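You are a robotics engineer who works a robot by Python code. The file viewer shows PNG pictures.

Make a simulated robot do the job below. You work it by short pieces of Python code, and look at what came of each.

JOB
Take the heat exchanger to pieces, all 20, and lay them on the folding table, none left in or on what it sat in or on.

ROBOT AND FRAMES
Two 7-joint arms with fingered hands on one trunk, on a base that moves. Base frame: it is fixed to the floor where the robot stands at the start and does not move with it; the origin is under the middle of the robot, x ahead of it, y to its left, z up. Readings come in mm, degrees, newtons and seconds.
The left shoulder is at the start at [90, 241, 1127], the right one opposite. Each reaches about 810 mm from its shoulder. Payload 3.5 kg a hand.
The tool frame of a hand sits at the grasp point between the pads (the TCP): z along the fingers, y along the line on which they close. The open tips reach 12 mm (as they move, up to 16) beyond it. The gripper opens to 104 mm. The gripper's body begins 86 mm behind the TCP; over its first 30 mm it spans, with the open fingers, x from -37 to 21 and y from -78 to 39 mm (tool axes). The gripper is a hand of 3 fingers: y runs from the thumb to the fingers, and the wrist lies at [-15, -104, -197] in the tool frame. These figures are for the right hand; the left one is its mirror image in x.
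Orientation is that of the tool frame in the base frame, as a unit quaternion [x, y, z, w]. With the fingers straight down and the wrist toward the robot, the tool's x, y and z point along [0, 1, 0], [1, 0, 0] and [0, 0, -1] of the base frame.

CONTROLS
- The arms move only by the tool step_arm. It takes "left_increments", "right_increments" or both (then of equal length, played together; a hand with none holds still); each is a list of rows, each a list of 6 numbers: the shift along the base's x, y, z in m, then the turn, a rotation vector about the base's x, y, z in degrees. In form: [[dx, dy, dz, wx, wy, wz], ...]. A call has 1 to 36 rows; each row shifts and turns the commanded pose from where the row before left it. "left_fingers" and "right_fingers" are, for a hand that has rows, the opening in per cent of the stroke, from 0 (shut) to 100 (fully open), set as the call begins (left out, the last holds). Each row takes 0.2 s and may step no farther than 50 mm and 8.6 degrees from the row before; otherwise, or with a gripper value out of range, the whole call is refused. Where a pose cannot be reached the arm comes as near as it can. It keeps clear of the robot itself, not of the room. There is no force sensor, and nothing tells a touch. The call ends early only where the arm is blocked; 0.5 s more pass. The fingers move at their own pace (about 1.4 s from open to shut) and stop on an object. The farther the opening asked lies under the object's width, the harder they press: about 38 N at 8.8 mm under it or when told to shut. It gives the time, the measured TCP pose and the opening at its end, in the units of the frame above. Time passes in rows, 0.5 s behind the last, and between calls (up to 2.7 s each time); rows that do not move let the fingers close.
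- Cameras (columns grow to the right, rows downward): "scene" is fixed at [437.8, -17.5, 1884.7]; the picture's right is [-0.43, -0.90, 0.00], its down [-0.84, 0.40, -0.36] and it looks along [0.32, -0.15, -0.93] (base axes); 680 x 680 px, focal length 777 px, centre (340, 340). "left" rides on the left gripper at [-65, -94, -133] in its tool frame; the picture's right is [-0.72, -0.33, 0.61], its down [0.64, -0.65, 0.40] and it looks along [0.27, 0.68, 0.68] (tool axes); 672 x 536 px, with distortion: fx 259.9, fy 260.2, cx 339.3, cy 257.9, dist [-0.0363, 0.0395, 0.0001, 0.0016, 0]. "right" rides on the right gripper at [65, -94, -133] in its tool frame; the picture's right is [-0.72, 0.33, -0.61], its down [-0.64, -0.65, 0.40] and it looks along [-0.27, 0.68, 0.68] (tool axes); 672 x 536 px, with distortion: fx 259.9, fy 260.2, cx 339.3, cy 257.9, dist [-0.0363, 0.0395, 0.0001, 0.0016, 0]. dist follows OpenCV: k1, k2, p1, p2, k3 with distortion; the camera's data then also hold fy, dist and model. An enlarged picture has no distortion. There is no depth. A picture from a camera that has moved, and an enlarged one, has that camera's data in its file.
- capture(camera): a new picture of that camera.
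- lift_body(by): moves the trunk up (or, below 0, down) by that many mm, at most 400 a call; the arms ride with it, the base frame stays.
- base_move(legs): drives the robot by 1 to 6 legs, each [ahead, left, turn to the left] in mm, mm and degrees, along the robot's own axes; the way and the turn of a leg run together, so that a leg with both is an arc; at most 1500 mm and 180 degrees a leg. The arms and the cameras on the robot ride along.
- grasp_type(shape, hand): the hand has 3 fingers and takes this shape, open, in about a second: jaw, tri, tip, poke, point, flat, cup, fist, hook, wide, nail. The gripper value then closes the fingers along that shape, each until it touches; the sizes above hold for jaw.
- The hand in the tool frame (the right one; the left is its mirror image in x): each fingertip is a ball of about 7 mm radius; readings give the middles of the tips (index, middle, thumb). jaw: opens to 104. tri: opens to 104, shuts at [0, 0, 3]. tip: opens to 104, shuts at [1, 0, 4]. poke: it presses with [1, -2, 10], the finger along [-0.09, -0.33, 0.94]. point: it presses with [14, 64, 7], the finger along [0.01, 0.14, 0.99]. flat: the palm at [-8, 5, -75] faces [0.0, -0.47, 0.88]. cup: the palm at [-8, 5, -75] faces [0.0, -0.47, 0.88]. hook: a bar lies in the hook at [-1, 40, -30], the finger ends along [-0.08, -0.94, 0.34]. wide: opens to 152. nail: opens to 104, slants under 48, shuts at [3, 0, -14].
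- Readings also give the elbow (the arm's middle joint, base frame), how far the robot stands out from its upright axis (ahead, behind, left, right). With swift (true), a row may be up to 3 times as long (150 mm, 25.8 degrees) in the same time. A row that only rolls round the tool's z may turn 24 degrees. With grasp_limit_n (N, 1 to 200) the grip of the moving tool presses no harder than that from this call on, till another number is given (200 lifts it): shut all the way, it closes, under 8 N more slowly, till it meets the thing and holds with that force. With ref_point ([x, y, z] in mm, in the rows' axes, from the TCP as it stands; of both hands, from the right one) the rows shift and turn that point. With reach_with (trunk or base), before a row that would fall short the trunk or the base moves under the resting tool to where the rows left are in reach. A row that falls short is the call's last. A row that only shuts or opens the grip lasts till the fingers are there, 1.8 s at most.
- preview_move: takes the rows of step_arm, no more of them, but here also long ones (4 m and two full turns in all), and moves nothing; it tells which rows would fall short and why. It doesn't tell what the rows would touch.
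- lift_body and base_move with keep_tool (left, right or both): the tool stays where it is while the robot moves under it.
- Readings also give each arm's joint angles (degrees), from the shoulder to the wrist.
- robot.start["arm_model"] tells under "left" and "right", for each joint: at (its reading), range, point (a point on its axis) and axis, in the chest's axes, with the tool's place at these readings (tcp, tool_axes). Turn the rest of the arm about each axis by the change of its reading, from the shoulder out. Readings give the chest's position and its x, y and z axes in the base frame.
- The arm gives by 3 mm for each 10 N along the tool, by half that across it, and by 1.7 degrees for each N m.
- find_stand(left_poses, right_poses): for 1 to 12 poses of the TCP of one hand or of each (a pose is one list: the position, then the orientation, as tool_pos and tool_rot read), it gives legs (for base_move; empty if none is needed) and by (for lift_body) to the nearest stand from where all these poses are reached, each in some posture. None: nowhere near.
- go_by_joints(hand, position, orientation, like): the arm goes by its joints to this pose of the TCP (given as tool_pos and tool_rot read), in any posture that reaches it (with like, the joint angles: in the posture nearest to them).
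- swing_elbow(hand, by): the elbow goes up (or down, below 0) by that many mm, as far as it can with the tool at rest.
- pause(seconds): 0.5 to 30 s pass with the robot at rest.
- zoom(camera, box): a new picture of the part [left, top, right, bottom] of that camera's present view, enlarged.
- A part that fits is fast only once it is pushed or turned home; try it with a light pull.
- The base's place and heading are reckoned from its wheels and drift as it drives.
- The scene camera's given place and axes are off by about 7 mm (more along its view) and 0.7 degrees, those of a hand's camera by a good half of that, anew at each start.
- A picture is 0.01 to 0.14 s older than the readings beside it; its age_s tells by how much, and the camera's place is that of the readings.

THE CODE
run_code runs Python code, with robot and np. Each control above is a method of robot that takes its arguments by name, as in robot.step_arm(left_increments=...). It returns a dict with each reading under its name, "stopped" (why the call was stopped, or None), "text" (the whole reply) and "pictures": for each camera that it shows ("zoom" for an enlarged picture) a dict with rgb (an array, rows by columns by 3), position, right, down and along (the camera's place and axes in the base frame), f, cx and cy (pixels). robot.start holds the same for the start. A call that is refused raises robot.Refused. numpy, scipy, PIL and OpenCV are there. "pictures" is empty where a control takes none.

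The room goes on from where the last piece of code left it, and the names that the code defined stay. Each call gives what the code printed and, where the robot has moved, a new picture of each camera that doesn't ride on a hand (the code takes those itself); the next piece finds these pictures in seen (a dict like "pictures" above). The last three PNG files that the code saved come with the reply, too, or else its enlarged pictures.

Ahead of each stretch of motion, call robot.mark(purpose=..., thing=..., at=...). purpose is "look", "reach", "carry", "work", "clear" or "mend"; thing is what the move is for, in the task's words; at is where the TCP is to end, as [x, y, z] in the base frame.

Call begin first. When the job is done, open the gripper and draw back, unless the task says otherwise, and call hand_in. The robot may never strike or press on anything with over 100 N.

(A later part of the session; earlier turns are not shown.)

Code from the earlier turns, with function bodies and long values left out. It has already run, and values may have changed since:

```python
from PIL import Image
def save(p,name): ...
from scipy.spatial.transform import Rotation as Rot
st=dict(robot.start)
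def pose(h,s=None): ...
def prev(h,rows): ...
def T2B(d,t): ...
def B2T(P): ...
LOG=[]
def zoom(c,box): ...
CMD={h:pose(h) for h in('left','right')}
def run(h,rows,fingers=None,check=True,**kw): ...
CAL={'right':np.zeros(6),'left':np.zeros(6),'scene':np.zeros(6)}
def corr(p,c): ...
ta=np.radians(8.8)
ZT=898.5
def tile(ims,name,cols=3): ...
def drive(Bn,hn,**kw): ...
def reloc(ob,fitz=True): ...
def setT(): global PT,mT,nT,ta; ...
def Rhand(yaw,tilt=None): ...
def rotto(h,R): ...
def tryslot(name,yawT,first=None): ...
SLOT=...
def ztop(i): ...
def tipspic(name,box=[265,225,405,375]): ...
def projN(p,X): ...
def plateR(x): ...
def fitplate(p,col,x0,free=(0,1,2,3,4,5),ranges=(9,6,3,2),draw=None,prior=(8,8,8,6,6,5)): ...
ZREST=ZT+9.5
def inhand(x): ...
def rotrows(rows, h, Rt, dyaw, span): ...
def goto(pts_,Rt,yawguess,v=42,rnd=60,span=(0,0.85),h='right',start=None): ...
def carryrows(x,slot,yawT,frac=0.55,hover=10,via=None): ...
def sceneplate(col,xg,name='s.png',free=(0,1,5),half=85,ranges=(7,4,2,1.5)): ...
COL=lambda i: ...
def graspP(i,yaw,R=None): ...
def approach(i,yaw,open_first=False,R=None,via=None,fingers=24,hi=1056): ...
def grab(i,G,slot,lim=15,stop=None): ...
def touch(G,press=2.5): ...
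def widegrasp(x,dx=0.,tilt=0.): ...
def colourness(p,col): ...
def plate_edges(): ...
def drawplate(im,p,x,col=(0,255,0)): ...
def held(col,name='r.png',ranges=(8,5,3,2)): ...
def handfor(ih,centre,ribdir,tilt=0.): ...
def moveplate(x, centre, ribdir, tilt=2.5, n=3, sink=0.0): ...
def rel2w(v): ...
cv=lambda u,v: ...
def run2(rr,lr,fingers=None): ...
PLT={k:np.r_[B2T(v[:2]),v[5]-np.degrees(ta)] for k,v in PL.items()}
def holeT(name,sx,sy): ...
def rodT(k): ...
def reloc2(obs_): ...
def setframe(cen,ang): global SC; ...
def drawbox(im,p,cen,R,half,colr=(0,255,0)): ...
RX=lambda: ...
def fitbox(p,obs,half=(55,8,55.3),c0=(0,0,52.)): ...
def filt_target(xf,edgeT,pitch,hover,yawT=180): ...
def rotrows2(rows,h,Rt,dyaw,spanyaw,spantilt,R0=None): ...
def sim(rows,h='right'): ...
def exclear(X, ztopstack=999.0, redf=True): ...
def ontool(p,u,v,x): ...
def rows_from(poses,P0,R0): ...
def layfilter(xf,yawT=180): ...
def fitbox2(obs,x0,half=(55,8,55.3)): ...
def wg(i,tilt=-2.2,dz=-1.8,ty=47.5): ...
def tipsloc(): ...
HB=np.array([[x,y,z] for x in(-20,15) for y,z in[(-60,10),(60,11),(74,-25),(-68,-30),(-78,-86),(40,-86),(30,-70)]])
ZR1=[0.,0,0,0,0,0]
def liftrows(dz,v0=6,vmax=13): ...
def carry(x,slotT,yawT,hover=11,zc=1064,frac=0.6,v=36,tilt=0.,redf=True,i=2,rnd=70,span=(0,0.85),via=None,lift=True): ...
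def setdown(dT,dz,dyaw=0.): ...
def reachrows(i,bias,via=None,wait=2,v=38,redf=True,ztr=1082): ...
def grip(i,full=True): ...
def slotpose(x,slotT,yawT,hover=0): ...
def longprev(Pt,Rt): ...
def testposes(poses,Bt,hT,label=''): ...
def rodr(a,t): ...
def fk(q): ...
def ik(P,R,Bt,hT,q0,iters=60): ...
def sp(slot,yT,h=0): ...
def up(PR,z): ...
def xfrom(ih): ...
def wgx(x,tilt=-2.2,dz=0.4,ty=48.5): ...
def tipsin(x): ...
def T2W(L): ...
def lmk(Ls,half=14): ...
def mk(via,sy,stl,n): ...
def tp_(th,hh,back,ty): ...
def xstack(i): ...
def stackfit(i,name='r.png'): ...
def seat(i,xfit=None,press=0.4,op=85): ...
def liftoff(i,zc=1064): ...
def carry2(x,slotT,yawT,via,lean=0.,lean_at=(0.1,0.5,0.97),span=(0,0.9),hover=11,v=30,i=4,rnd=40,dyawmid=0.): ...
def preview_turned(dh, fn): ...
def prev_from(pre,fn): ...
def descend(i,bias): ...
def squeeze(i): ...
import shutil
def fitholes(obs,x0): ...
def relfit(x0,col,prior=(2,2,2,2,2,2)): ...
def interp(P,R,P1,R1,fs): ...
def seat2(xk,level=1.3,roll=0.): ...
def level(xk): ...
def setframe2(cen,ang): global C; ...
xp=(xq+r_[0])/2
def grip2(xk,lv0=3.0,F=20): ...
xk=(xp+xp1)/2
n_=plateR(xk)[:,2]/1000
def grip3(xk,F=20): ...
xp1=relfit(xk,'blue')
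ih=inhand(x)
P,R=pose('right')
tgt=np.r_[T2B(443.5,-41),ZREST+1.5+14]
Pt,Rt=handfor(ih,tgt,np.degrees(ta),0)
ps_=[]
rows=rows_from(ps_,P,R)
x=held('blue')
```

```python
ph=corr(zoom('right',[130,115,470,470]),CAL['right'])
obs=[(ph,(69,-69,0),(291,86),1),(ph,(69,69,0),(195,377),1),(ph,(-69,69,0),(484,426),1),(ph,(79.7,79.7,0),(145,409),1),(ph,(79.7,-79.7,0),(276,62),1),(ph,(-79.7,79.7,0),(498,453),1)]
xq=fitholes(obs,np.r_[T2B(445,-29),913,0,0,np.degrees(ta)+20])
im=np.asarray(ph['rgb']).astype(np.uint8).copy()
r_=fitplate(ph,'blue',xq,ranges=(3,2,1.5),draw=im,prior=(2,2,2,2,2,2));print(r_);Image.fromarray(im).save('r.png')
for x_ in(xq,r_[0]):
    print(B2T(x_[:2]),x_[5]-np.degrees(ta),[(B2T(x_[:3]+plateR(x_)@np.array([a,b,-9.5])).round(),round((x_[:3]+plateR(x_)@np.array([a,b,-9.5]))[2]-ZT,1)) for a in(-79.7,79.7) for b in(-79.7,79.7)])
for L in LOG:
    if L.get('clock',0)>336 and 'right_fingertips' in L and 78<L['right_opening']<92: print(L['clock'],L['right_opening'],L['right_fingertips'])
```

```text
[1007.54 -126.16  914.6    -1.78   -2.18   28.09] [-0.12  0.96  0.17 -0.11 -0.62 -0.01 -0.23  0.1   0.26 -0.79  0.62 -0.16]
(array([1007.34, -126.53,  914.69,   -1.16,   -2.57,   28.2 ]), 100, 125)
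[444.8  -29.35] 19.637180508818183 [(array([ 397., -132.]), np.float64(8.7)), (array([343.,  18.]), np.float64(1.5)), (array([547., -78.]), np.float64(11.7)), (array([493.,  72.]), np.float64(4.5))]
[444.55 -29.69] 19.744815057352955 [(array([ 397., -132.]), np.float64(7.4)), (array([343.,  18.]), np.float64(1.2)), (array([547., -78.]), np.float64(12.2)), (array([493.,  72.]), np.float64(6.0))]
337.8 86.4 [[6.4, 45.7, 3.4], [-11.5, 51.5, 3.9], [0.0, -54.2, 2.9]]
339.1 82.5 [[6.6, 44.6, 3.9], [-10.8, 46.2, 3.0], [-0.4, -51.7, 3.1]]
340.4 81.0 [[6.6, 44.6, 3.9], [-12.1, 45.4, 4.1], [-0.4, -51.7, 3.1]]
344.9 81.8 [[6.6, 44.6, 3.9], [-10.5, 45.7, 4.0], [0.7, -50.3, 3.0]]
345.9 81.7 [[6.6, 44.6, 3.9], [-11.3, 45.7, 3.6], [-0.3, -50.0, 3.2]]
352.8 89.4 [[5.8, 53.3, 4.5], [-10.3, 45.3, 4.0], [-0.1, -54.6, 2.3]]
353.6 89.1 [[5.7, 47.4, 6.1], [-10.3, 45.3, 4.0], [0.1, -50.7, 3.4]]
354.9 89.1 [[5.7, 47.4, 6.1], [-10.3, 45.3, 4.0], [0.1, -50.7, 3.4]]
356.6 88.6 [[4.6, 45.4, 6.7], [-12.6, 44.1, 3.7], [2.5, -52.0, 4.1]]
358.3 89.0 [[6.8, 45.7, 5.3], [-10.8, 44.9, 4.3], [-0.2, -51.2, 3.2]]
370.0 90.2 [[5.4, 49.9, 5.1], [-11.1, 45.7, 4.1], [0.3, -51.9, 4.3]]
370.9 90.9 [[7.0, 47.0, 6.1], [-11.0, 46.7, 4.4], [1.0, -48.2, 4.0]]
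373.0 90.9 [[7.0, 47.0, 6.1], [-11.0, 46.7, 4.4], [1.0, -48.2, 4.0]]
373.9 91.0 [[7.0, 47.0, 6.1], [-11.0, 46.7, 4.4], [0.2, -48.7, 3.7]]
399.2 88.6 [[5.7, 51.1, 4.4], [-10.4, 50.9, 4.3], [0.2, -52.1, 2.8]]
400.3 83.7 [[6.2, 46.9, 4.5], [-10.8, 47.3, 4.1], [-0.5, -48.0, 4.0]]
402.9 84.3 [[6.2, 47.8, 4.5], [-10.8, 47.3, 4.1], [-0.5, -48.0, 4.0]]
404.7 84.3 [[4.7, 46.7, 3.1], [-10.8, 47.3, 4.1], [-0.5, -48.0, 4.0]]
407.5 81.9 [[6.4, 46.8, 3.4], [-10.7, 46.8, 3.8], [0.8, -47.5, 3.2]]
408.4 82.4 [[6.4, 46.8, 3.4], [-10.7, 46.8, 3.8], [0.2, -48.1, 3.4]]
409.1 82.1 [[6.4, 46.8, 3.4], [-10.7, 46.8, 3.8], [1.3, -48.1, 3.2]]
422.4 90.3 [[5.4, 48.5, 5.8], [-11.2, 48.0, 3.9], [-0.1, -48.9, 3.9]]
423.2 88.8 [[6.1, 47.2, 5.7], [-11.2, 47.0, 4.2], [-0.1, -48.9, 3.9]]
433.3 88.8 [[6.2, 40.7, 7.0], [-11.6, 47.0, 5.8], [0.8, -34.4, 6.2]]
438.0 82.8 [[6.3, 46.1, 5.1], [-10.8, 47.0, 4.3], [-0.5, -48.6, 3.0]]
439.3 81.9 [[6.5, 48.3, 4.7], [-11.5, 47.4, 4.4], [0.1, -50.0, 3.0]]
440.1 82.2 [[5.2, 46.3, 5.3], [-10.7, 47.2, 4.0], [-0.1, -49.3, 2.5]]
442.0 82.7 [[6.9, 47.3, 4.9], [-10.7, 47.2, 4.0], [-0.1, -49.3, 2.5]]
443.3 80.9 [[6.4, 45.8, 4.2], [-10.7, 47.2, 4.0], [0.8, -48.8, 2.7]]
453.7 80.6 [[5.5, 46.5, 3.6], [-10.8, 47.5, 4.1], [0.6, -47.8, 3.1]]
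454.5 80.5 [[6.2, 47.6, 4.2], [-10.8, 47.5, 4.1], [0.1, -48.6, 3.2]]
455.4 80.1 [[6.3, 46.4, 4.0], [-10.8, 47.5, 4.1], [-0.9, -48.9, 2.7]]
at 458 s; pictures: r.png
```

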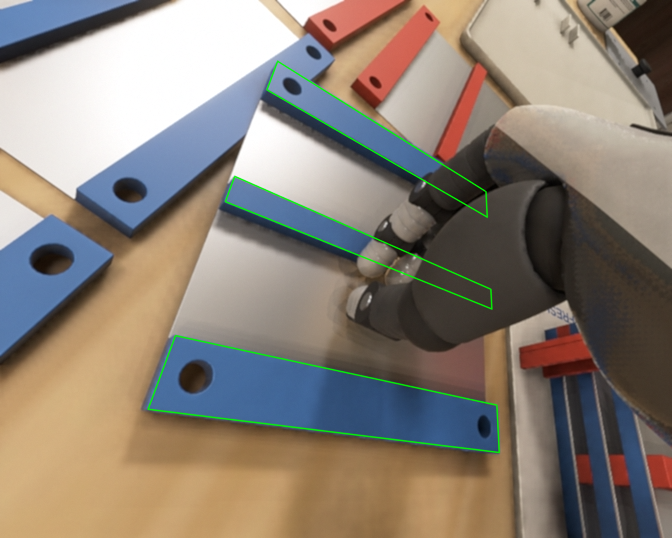

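```python
xp=(xq+r_[0])/2;xp[2]-=0.8
G,Rg,yw=wgx(xp,tilt=-1.5,dz=1.0,ty=48.5);P,R=pose('right');print(G-P)
bias=np.array([-2.5,-1.5,-0.3])
rows=[[0,0,0.009,0,0,0]]+goto([G-bias+[0,0,22],G-bias+[0,0,8]],Rg,yw,v=5.5,rnd=8,start=CMD['right'][0]+[0,0,9],span=(0,0.7))+[ZR1]
print(len(rows))
robot.mark(purpose='mend',thing='plate 6: grip it where it lies',at=[float(a) for a in G])
run('right',rows,fingers=86);print(tipsin(xp),level(xp),st['right_fingertips'])
xp1=relfit(xp,'blue');print(tipsin(xp1),level(xp1));save(zoom('right',[300,235,370,291]),'z.png')
```

```text
[-10.96   7.96 -10.96]
8
t=459.6 right pos [993.  -94.  925.1] err [-2.24 -1.56  0.76] rot err [-0.06 -0.12 -0.33] yaw -61.4 open 91.8 q [99.5, 38.6, -91.1, 64.8, -130.1, 97.9, -75.0]
[array([  8.3, -17.8,  10.4]), array([ -8.8, -17.6,  10. ]), array([ 4. , 87.9,  8.7])] 10.221857451083125 [[5.8, 52.5, 3.8], [-11.3, 52.4, 4.1], [0.9, -53.2, 2.5]]
fit [-0.99 -0.12  1.04  0.02 -0.28 -0.1 ] (85, 111)
[array([  9.3, -18.1,   9.2]), array([ -7.8, -17.9,   9. ]), array([ 4.8, 87.6,  7.7])] 9.09549118599579
at 460 s; pictures: scene, r.png, z.png
```

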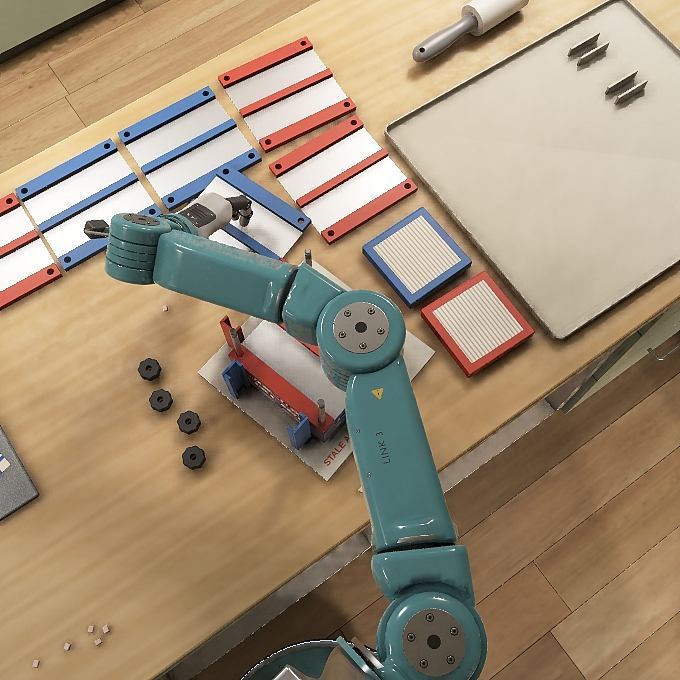

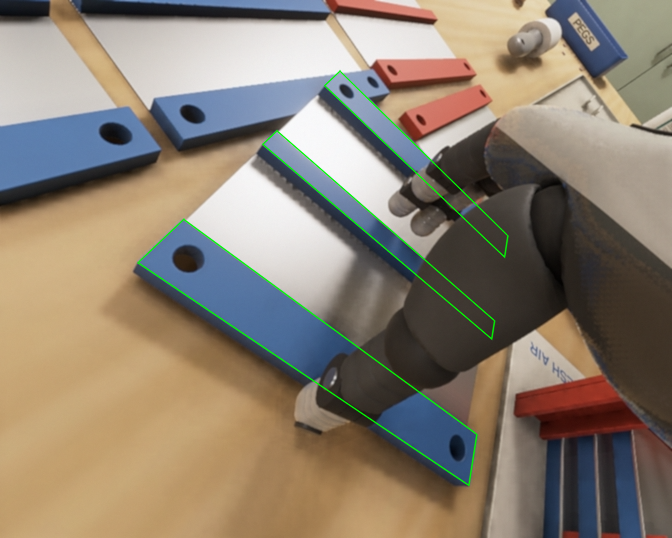

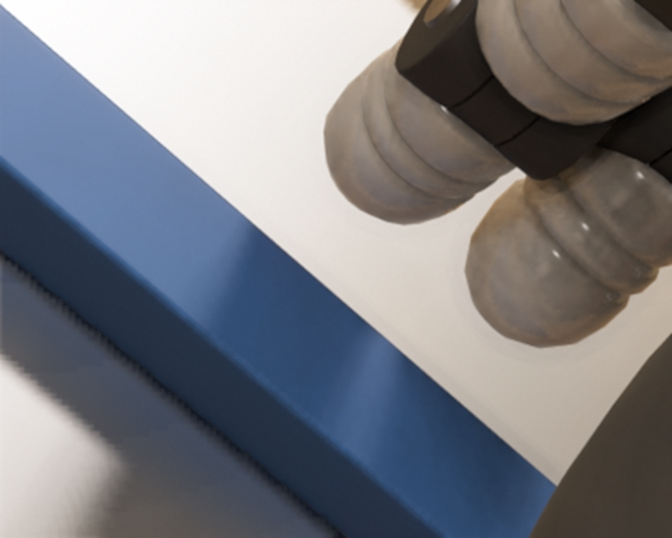

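```python
def seat3(xk,lev=1.1,roll=0.):
    Rp=plateR(xk);P,R=pose('right');tl=np.array(tipsin(xk))
    db=36.75-((tl[0,1]+tl[1,1])/2+tl[2,1])/2;da=-(Rp.T@(P+R@np.array([-2.35,52,4])-xk[:3]))[0]
    dz=lev-level(xk);d=Rp@np.array([da*0.9,db*0.9,0])/1000;n_=Rp[:,2]*dz/1000;rv=-Rp[:,1]*roll
    rz=np.degrees(Rot.from_matrix(wgx(xk)[1]@R.T).as_rotvec())[2];rv[2]+=rz*0.8
    print('seat %.1f %.1f %.1f yaw %.1f'%(da,db,dz,rz))
    run('right',[[*map(float,d+n_*0.4),*map(float,rv)],[*map(float,n_*0.4),0,0,0],[*map(float,n_*0.2),0,0,0],ZR1])
    print(tipsin(xk),'level %.1f'%level(xk));save(zoom('right',[300,235,370,291]),'z0.png')
xk=(xp+xp1)/2
seat3(xk,1.0)
xp1=relfit(xk,'blue');print(level(xp1))
```

```text
seat -0.7 1.8 -8.7 yaw 0.3
t=460.5 right pos [990.9 -94.3 916.5] err [-3.45 -2.77  0.89] rot err [-0.04 -0.23 -0.54] yaw -61.2 open 91.8 q [98.6, 38.6, -91.2, 64.9, -130.3, 97.2, -74.3]
[array([  6.6, -16.9,   1.3]), array([-10.5, -16.7,   1. ]), array([ 2.2, 88.9, -0.3])] level 1.2
fit [ 0.57  0.43  0.02  0.29 -0.63  0.33] (80, 100)
1.183514956553954
at 461 s; pictures: scene, z0.png, r.png
```

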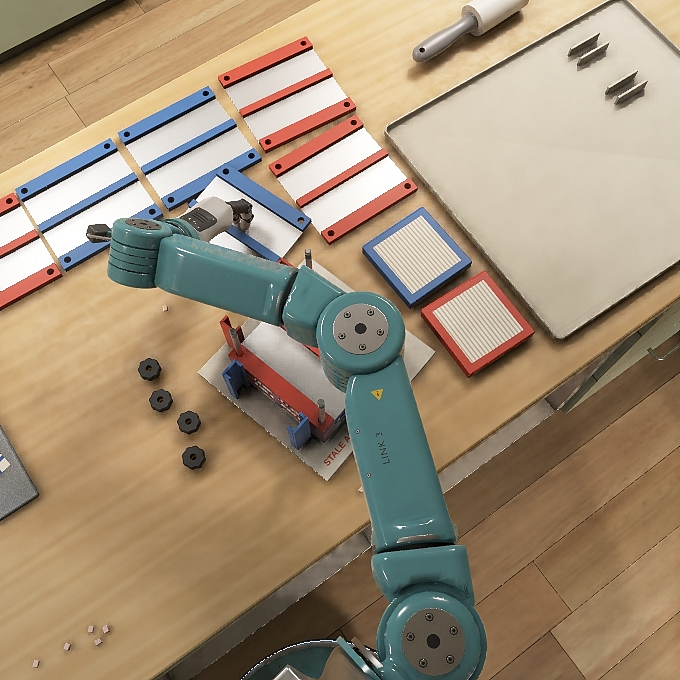

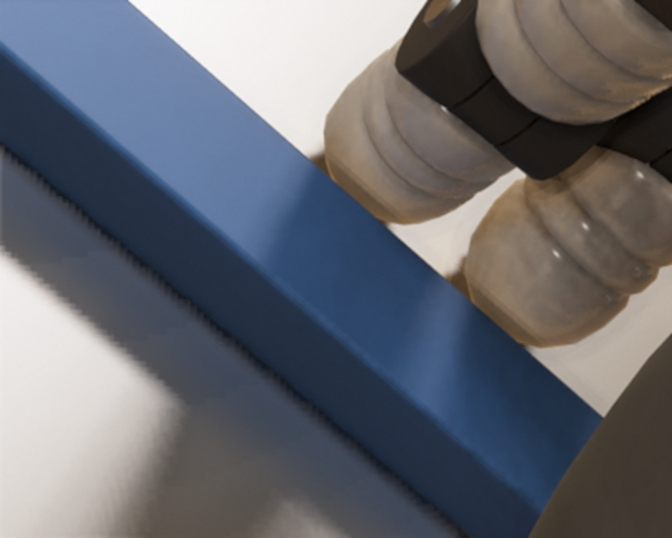

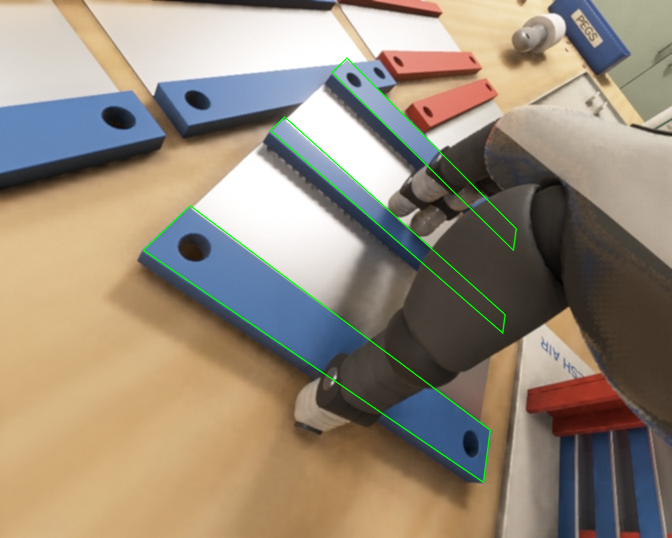

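```python
P,R=pose('right');piv=P+R@np.array([-2.35,52,4]);R1=R@Rot.from_euler('x',-1.4,degrees=True).as_matrix();P1=piv-R1@np.array([-2.35,52,4])
run('right',rows_from([(P1,R1)],P,R)+[ZR1]);print(tipsin(xk),level(xk))
run('right',[ZR1]*3,fingers=0,grasp_limit_n=12);print(tipsin(xk),level(xk),st['right_fingertips'])
save(zoom('right',[300,235,370,291]),'z.png');save(zoom('right',[250,290,320,346]),'z0.png');xp1=relfit(xk,'blue')
```

```text
t=461.7 right pos [992.1 -93.1 915. ] err [-2.29 -1.58  0.67] rot err [ 0.01 -0.   -0.53] yaw -61.3 open 89.9 q [98.5, 38.1, -91.8, 64.7, -131.0, 97.4, -73.9]
[array([  8.2, -16.3,   0.9]), array([ -9.1, -14.8,   1.6]), array([ 3.8, 89.3, -3. ])] 0.8672353346648654
t=463.0 right pos [991.4 -92.5 915.1] err [-2.99 -0.98  0.77] rot err [ 0.1   0.13 -0.53] yaw -61.3 open 82.4 q [98.5, 38.1, -91.7, 64.9, -130.9, 97.4, -73.8]
[array([ 7.2, -9.9,  0.7]), array([ -9.4, -11.2,   0.6]), array([ 3. , 86.6, -3.4])] 0.8832547093170822 [[5.1, 46.9, 3.8], [-11.5, 48.3, 4.0], [0.5, -49.6, 3.3]]
fit [-1.14  0.92  1.3   1.9  -0.08  0.1 ] (86, 102)
at 463 s; pictures: scene, z.png, z0.png, r.png
```

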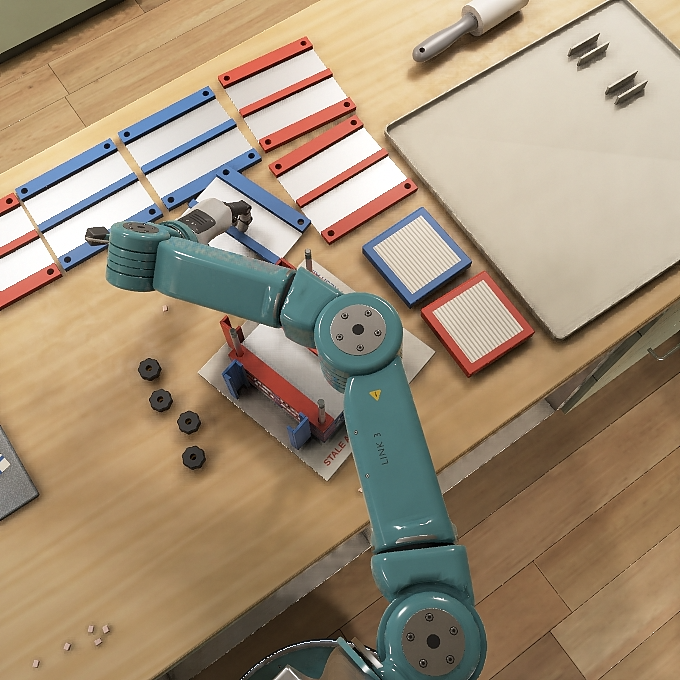

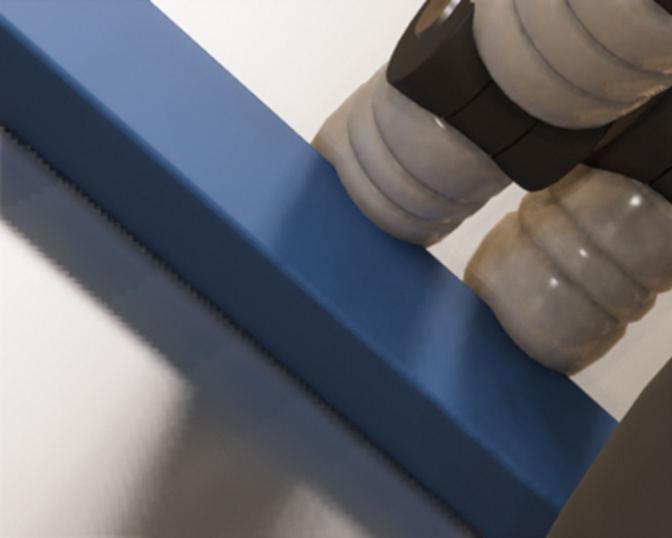

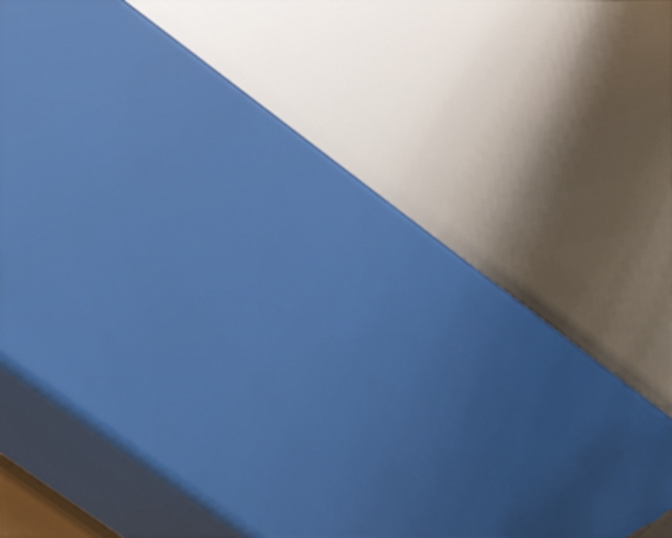

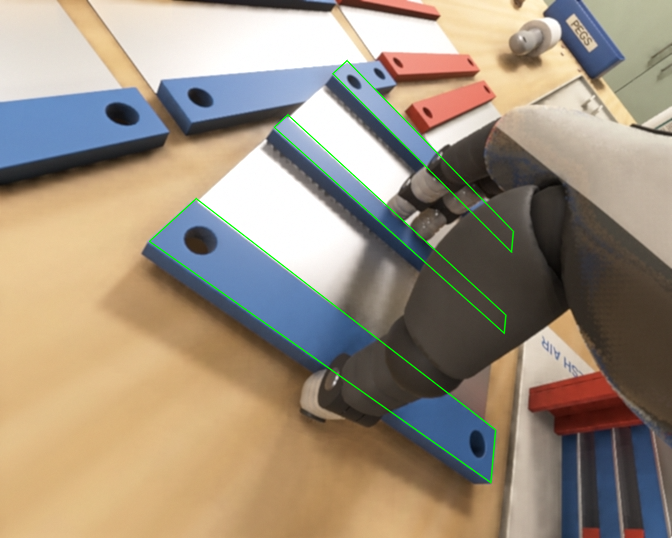

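```python
shutil.copy('z.png','z0.png')
x=xp1.copy();ih=inhand(x);P,R=pose('right')
tgt=np.r_[T2B(443.5,-41),ZREST+1.5+12];Pt,Rt=handfor(ih,tgt,np.degrees(ta),0)
ps_=[]
for f_,g_,hz in[(0,0.4,0.35),(0.08,0.8,0.8),(0.28,1,1),(0.5,1,1),(0.72,1,1),(0.9,1,1),(1,1,1)]:
    x_=x.copy();x_[3:5]*=1-g_;x_[5]+=(np.degrees(ta)-x[5])*f_;cen=x[:3]+(tgt-x[:3])*np.array([f_**1.5,f_**1.5,hz]);R_=plateR(x_)@ih[1].T
    ps_.append((cen-R_@ih[0],R_))
rows=rows_from(ps_,P,R);rows[0][2]+=0.001
robot.mark(purpose='carry',thing='plate 6 to its place on the table',at=[float(a) for a in Pt])
run('right',rows);print(st['right_fingertips'])
save(zoom('right',[300,235,370,291]),'z.png');tile([np.asarray(Image.open('z0.png')),np.asarray(Image.open('z.png'))],'z.png',2)
x=held('blue');xs=sceneplate('blue',x)
```

```text
t=464.9 right pos [1006.3 -102.3  921.9] err [-2.22 -1.33  0.33] rot err [ 0.18 -0.07 -0.18] yaw -81.0 open 82.4 q [98.8, 19.1, -89.2, 24.5, -131.0, 99.2, -78.1]
[[5.1, 46.9, 3.8], [-11.5, 48.3, 4.0], [0.5, -49.6, 3.3]]
plate [1009.59 -138.25  922.12   -0.97    1.15    8.45] inl (98, 114) in tool [-2.04 35.96  2.52] tilt(tool) [-0.79 -1.28] dyaw -0.1 open 82.4
scene: T [443.84 -39.85] z 922.1 rot -0.0 (82, 98)
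at 465 s; pictures: scene, z.png, r.png, s.png
```

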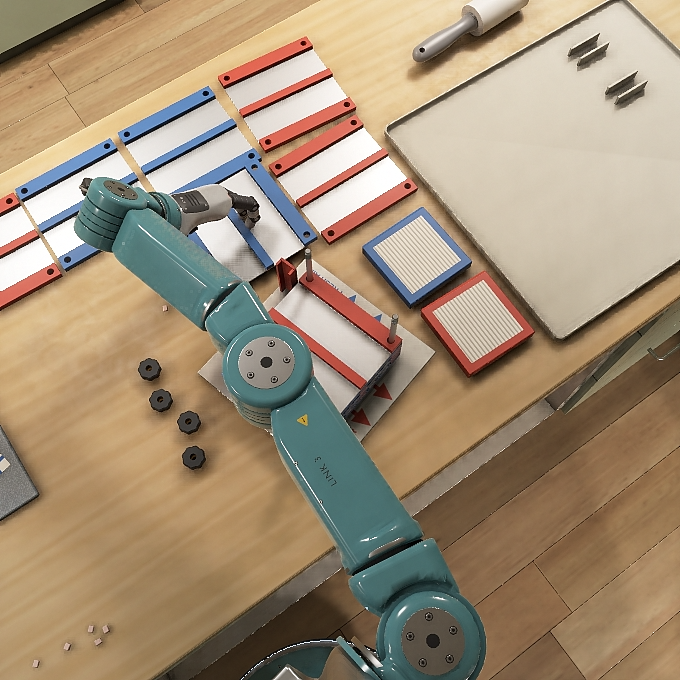

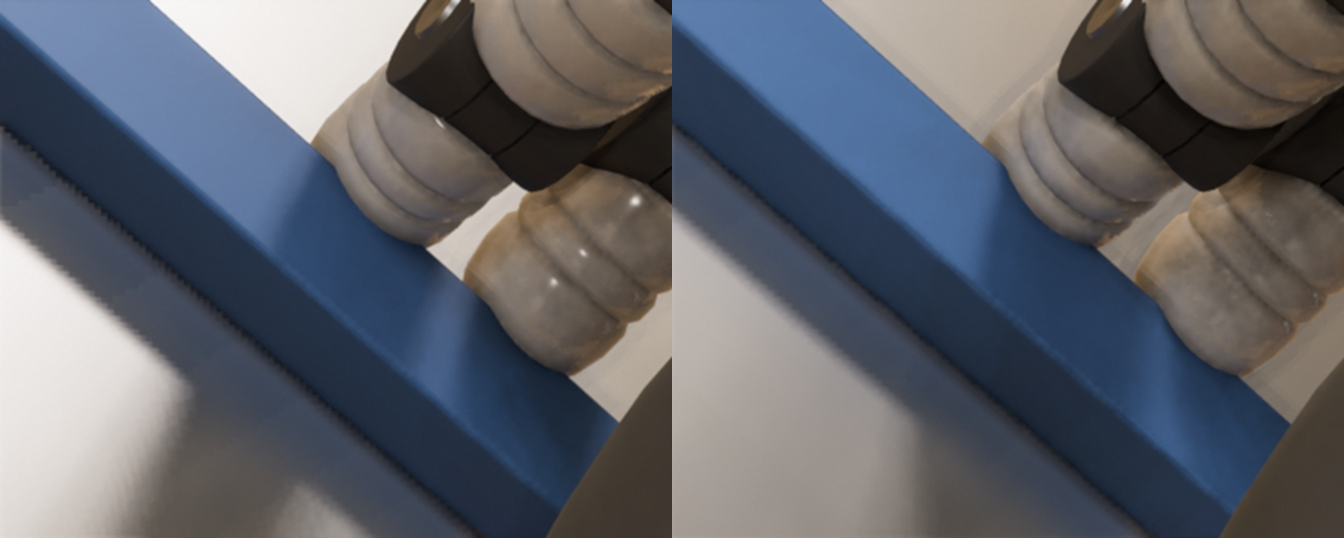

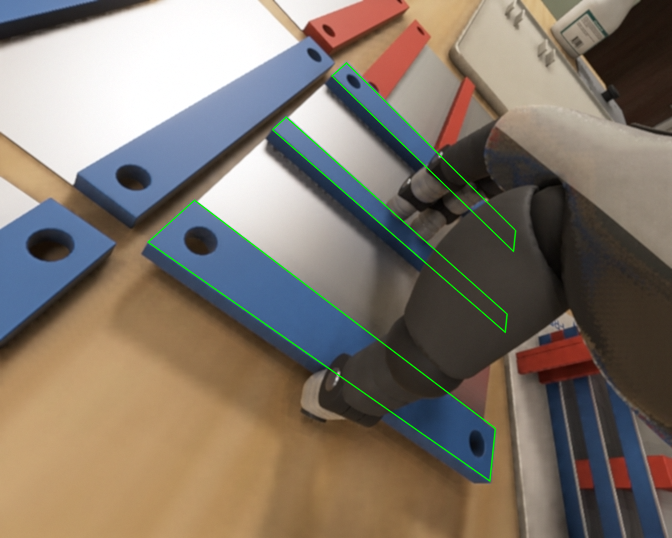

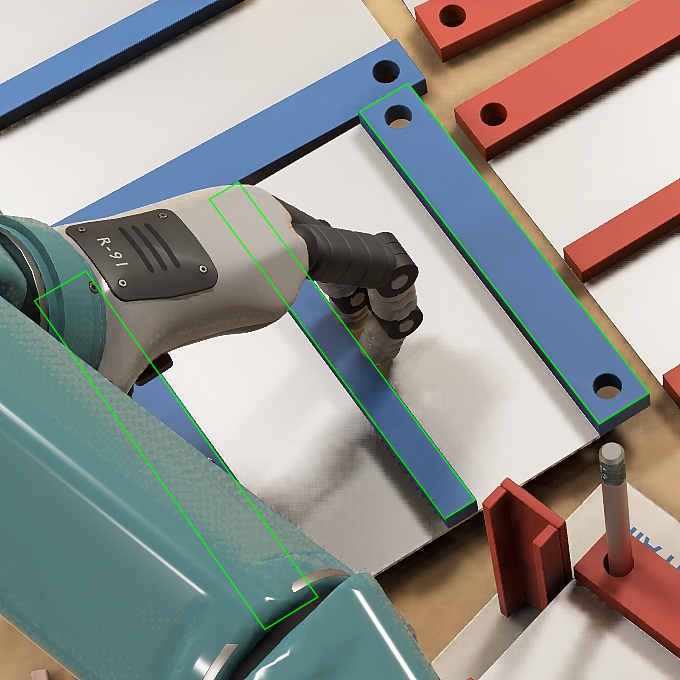

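```python
rows=moveplate(x,np.r_[T2B(442.5,-40.5),ZREST+2.6],np.degrees(ta),tilt=1.2,n=3,sink=0.0);print(np.round(np.array(rows)*[1000,1000,1000,1,1,1],1))
run('right',rows)
def reach2(i,bias,via=None,v=36,ztr=1082,tilt=-2.7,span=(0.1,0.85),wait=3):
    G,Rg,yw=wgx(xstack(i),tilt=tilt,dz=1.0,ty=48.5)
    P=CMD['right'][0]+[0,0,9];top=G.copy();top[2]=ztr
    pre=[ZR1]*wait+[[0,0,0.009,0,0,0]]
    if via is None:
        a=P+(top-P)*0.25;a[2]=ztr;via=[a]
    rows=pre+goto(list(via)+[top-bias,G-bias+[0,0,16]],Rg,yw,v=v,rnd=[80]*len(via)+[45],span=span,start=P)+[[0,0,-0.007,0,0,0],ZR1]
    cl=[exclear(P_+bias+HB@R_.T,ztop(i),False) for P_,R_ in sim(rows)];print(len(rows),'clear',np.round(cl))
    return rows,G
rows,G=reach2(6,np.array([-2,-1,0.5]),wait=2);print(prev('right',rows))
save(zoom('right',[130,115,470,470]),'r.png')
```

```text
[[-1.3  0.4 -2.8  1.1 -0.5 -0. ]
 [-1.3  0.4 -2.8  1.1 -0.5 -0. ]
 [ 0.   0.  -4.6  0.   0.   0. ]]
t=465.9 right pos [1004.8 -102.   914. ] err [-1.03 -1.74  2.66] rot err [-0.39 -0.13 -0.49] yaw -81.0 open 82.3 q [97.9, 22.8, -88.1, 31.4, -130.1, 99.9, -74.2]
18 clear [75. 75. 76. 74. 73. 63. 60. 58. 40. 31. 31. 31. 46. 37. 26. 10.  3.  3.]
every row is in reach
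right fingertips at the last pose, as now bent (base frame): [[791.0, -157.0, 971.0], [776.0, -165.0, 972.0], [746.0, -72.0, 967.0]]
at 466 s; pictures: scene, r.png
```

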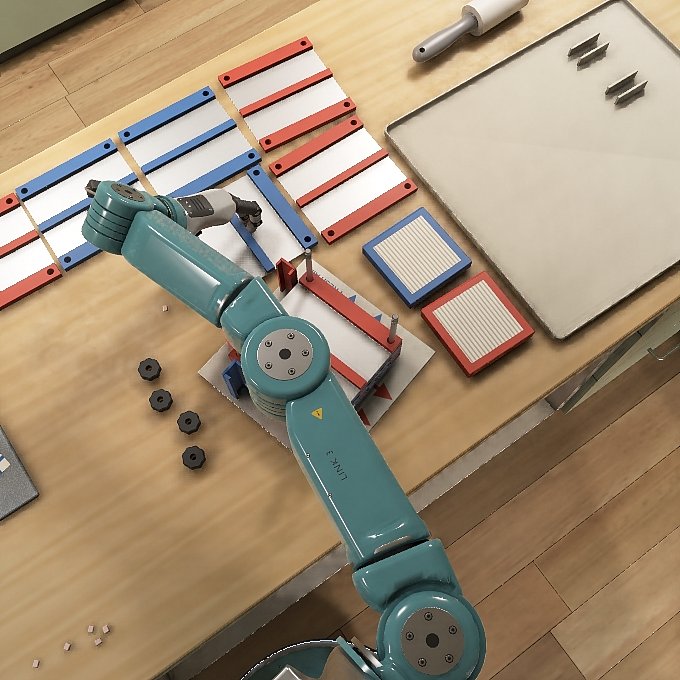

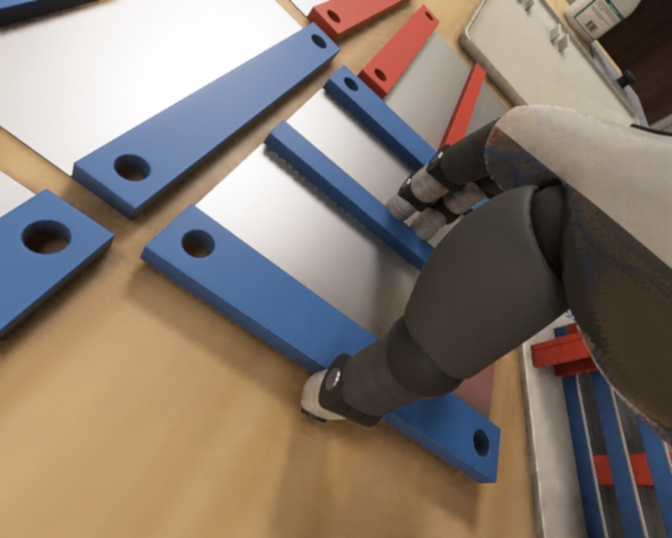

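```python
rows,G=reach2(6,np.array([-2,-1,0.5]),wait=3)
robot.mark(purpose='reach',thing='plate 7 of the heat exchanger',at=[float(a) for a in G])
run('right',rows,fingers=87)
i=6;xk0=xstack(i);print(tipsin(xk0),level(xk0))
xp1=relfit(xk0,COL(i),prior=(2,2,1.5,0.3,0.3,1));print(tipsin(xp1),level(xp1))
xs=sceneplate('blue',np.r_[T2B(442.5,-40.5),ZREST,0,0,np.degrees(ta)])
```

```text
19 clear [75. 75. 75. 76. 74. 73. 63. 60. 58. 40. 31. 31. 31. 46. 37. 26. 10.  3.  3.]
t=470.9 right pos [ 765.  -115.4  971.8] err [-3.15 -0.34 -0.29] rot err [-0.1  -0.03 -0.46] yaw -65.2 open 90.1 q [140.7, 57.6, -129.2, 127.6, -99.0, 107.6, -35.3]
[array([  6.8, -15.8,   9.4]), array([-10.4, -16.4,   9.1]), array([ 0.8, 89.9,  5.5])] 9.520664867960988
fit [ 0.47 -0.27 -1.72 -0.27 -0.06 -0.08] (53, 60)
[array([  6.5, -15.4,  11. ]), array([-10.7, -16.1,  10.8]), array([ 0.3, 90.3,  7.6])] 11.15442723713525
scene: T [443.23 -41.02] z 908.0 rot 0.3 (156, 160)
at 471 s; pictures: scene, r.png, s.png
```

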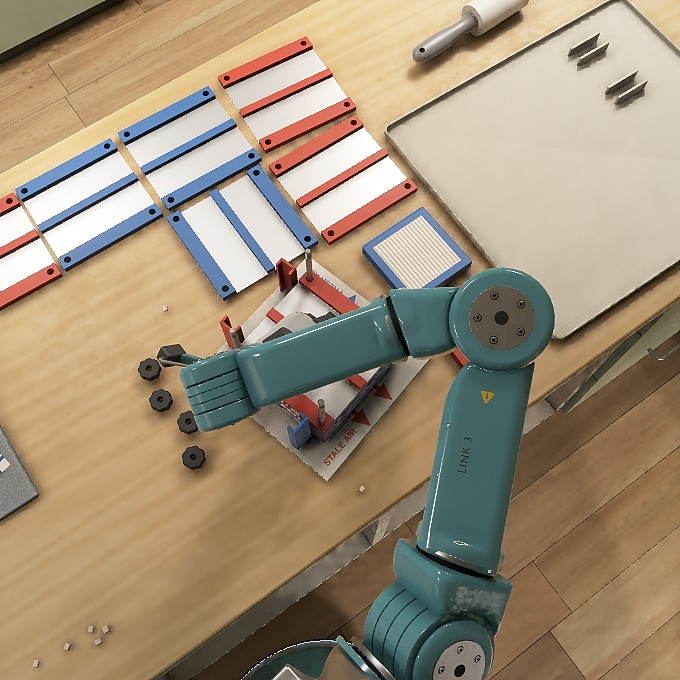

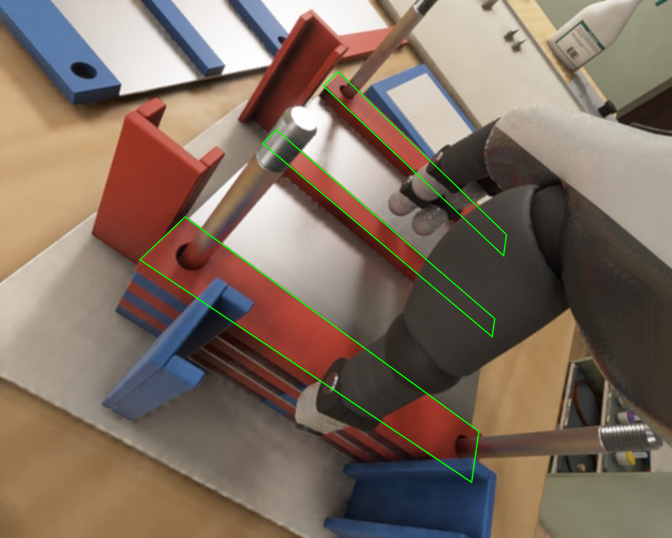

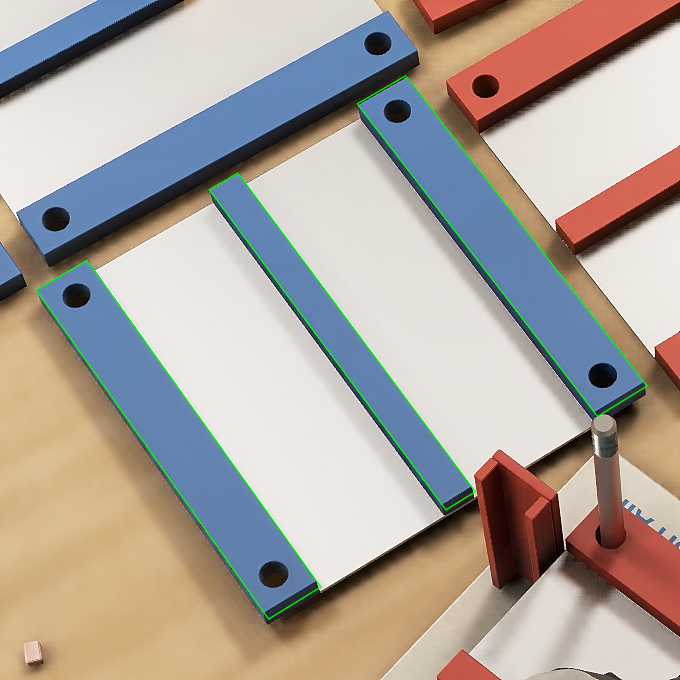

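```python
PLT['B1']=np.array([443.2,-41.0,0.3])
xs=sceneplate('blue',xs,free=(0,1,2,3,4,5),name=None,ranges=(3,2,1.5));print(xs)
xf_=stackfit(i,'r0.png');dd=plateR(xk0).T@(xf_[:3]-xk0[:3]);xk=xk0.copy();xk[:3]+=plateR(xk0)@np.r_[np.clip(dd[:2]*0.6,-1.5,1.5),0]
seat3(xk,0.9)
xp1=relfit(xk,COL(i),prior=(2,2,1.5,0.3,0.3,1));print(level(xp1))
```

```text
scene: T [446.19 -41.66] z 904.6 rot 0.1 (170, 174)
[1010.72 -138.13  904.63   -0.43    0.97    8.6 ]
stack fit off [-0.56  1.05  0.  ] 0.07 (46, 62)
seat 0.8 0.5 -8.6 yaw 0.5
t=471.8 right pos [ 766.4 -115.6  962.7] err [-2.23 -1.23 -0.77] rot err [-0.08 -0.14 -0.36] yaw -64.8 open 90.1 q [141.0, 57.1, -131.4, 127.8, -99.9, 105.7, -35.0]
[array([  8.8, -17.1,   0.3]), array([ -8.4, -17.9,   0. ]), array([ 1.9, 88.5, -3.6])] level 0.4
fit [-0.15 -0.86 -0.17 -0.65  0.02  0.  ] (48, 59)
0.4202346766979663
at 472 s; pictures: scene, r0.png, z0.png, r.png
```

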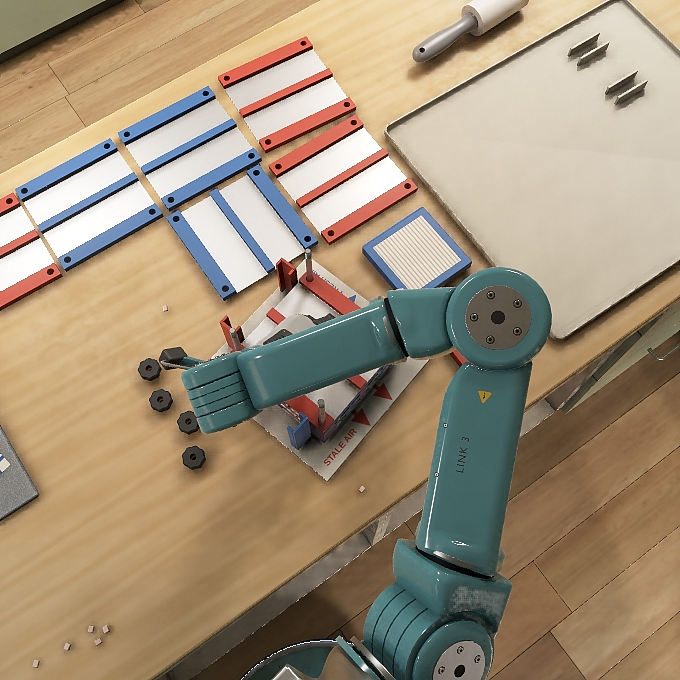

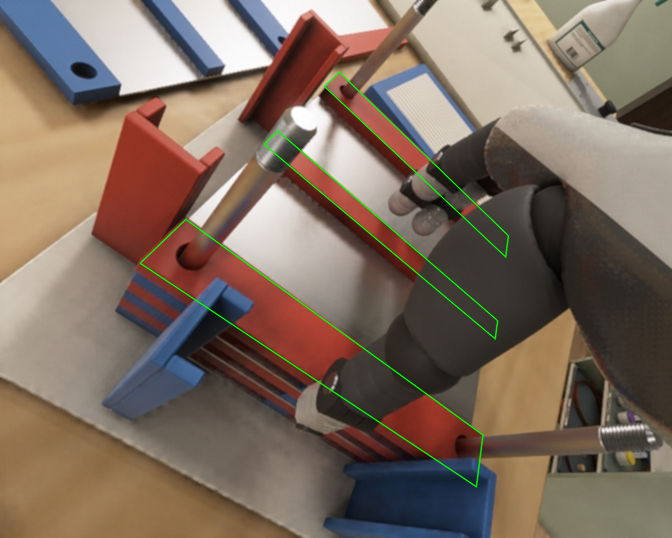

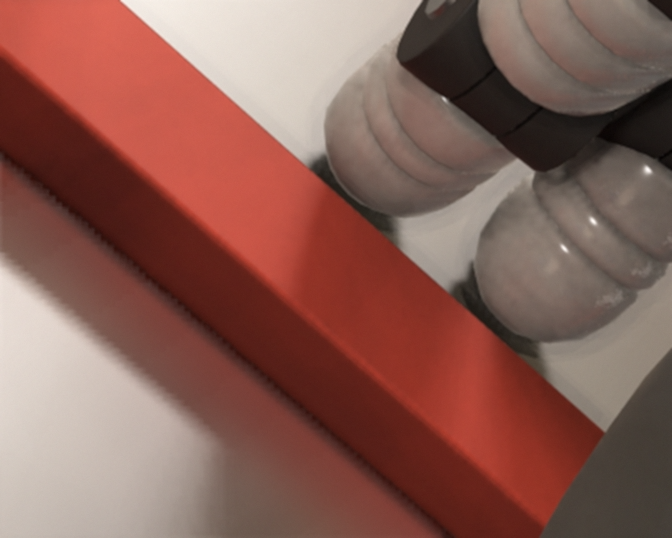

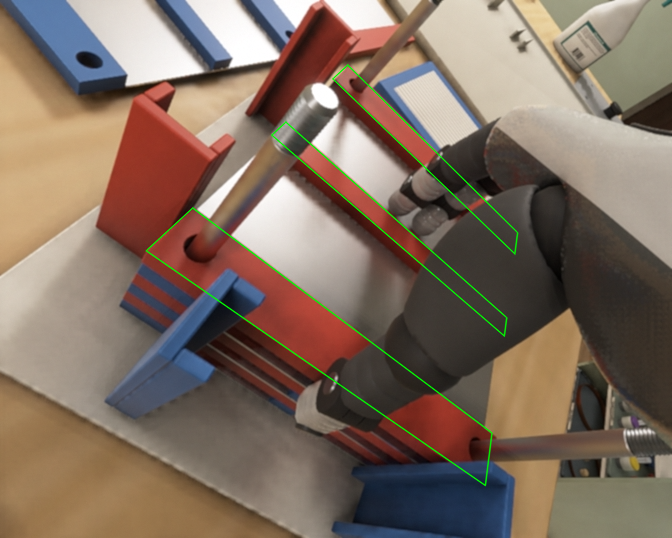

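```python
robot.mark(purpose='work',thing='plate 7: lift it off the rods',at=[float(G[0]),float(G[1]),1070.])
run('right',[ZR1]*3,fingers=0,grasp_limit_n=12);print(tipsin(xk),level(xk),st['right_fingertips'])
save(zoom('right',[300,235,370,291]),'z0.png')
```

```text
t=473.2 right pos [ 766.3 -115.6  962.8] err [-2.33 -1.23 -0.67] rot err [ 0.03 -0.11 -0.36] yaw -64.8 open 83.3 q [141.0, 57.2, -131.4, 127.8, -99.9, 105.7, -35.0]
[array([  9.5, -11.5,   0.2]), array([ -7.8, -12.2,  -0.1]), array([ 3. , 83.9, -3.6])] 0.43151656237057523 [[6.4, 46.5, 3.8], [-10.9, 47.2, 4.1], [-0.1, -48.9, 3.1]]
at 473 s; pictures: scene, z0.png
```

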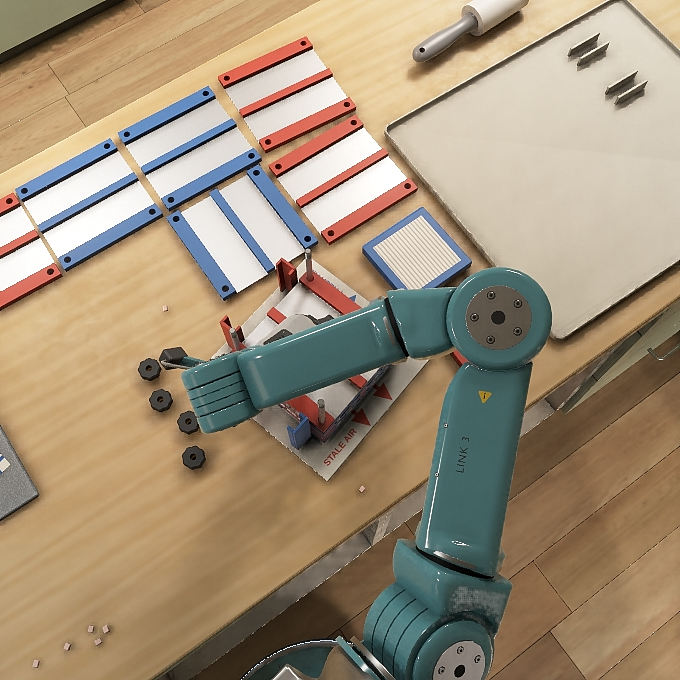

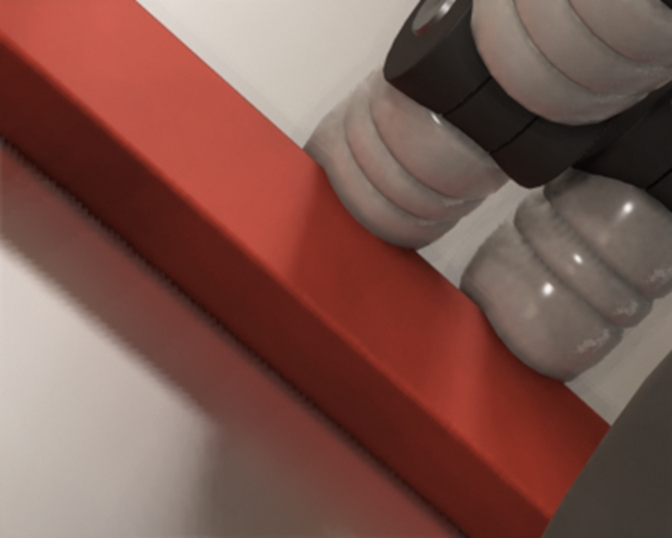

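```python
def liftoff(i,zc=1067):
    dz=zc-ztop(i)-9
    run('right',[[0,0,d/1000,0,0,0] for d in (2,3,4)]+liftrows(dz,v0=6,vmax=12))
    print(st['right_fingertips'])
    save(zoom('right',[300,235,370,291]),'z.png');tile([np.asarray(Image.open('z0.png')),np.asarray(Image.open('z.png'))],'z.png',2)
    return held(COL(i))
x=liftoff(6)
BIAS=pose('right')[0]-CMD['right'][0]
SLOT['R2']=(88,362);SLOT['R1']=(88,176);SLOT['R3']=(88,530)
for nm,yT,via in[('R2',-90,[(130,190,1074),(92,330,960)]),('R2',-90,[(110,180,1074),(88,230,960),(88,350,935)]),('R1',-90,[(95,170,1074),(88,176,960)])]:
    rows,cl,Pt=carry2(x,SLOT[nm],yT,via,span=(0.3,0.9),rnd=60,v=26,i=6)
    txt=prev('right',rows);print(nm,cl,txt[:230].split('\n')[0])
```

```text
t=476.1 right pos [ 766.9 -116.2 1070.9] err [-1.73 -1.83  1.41] rot err [ 0.03 -0.11 -0.36] yaw -64.8 open 82.8 q [152.9, 56.5, -124.0, 121.7, -89.3, 115.9, -46.0]
[[6.3, 46.1, 4.0], [-10.9, 47.2, 4.1], [-0.2, -49.7, 2.9]]
plate [ 776.54 -149.65 1065.78    1.63   -2.11   24.12] inl (87, 99) in tool [-5.1  34.15  6.74] tilt(tool) [0.61 2.59] dyaw -0.4 open 82.8
R2 [ 12.  14.  15.  16.  16.  17.  23.  40.  59.  69.  75.  86. 101. 119. 137. 155. 168. 182. 188.] every row is in reach
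R2 [ 12.  14.  15.  16.  17.  17.  25.  45.  58.  55.  55.  66.  81. 100. 118. 138. 159. 180. 188.] every row is in reach
R1 [12. 14. 15. 16. 17. 19. 22. 37. 51. 35. 25. 25. 24. 19. 11.] every row is in reach
at 476 s; pictures: scene, z.png, r.png
```

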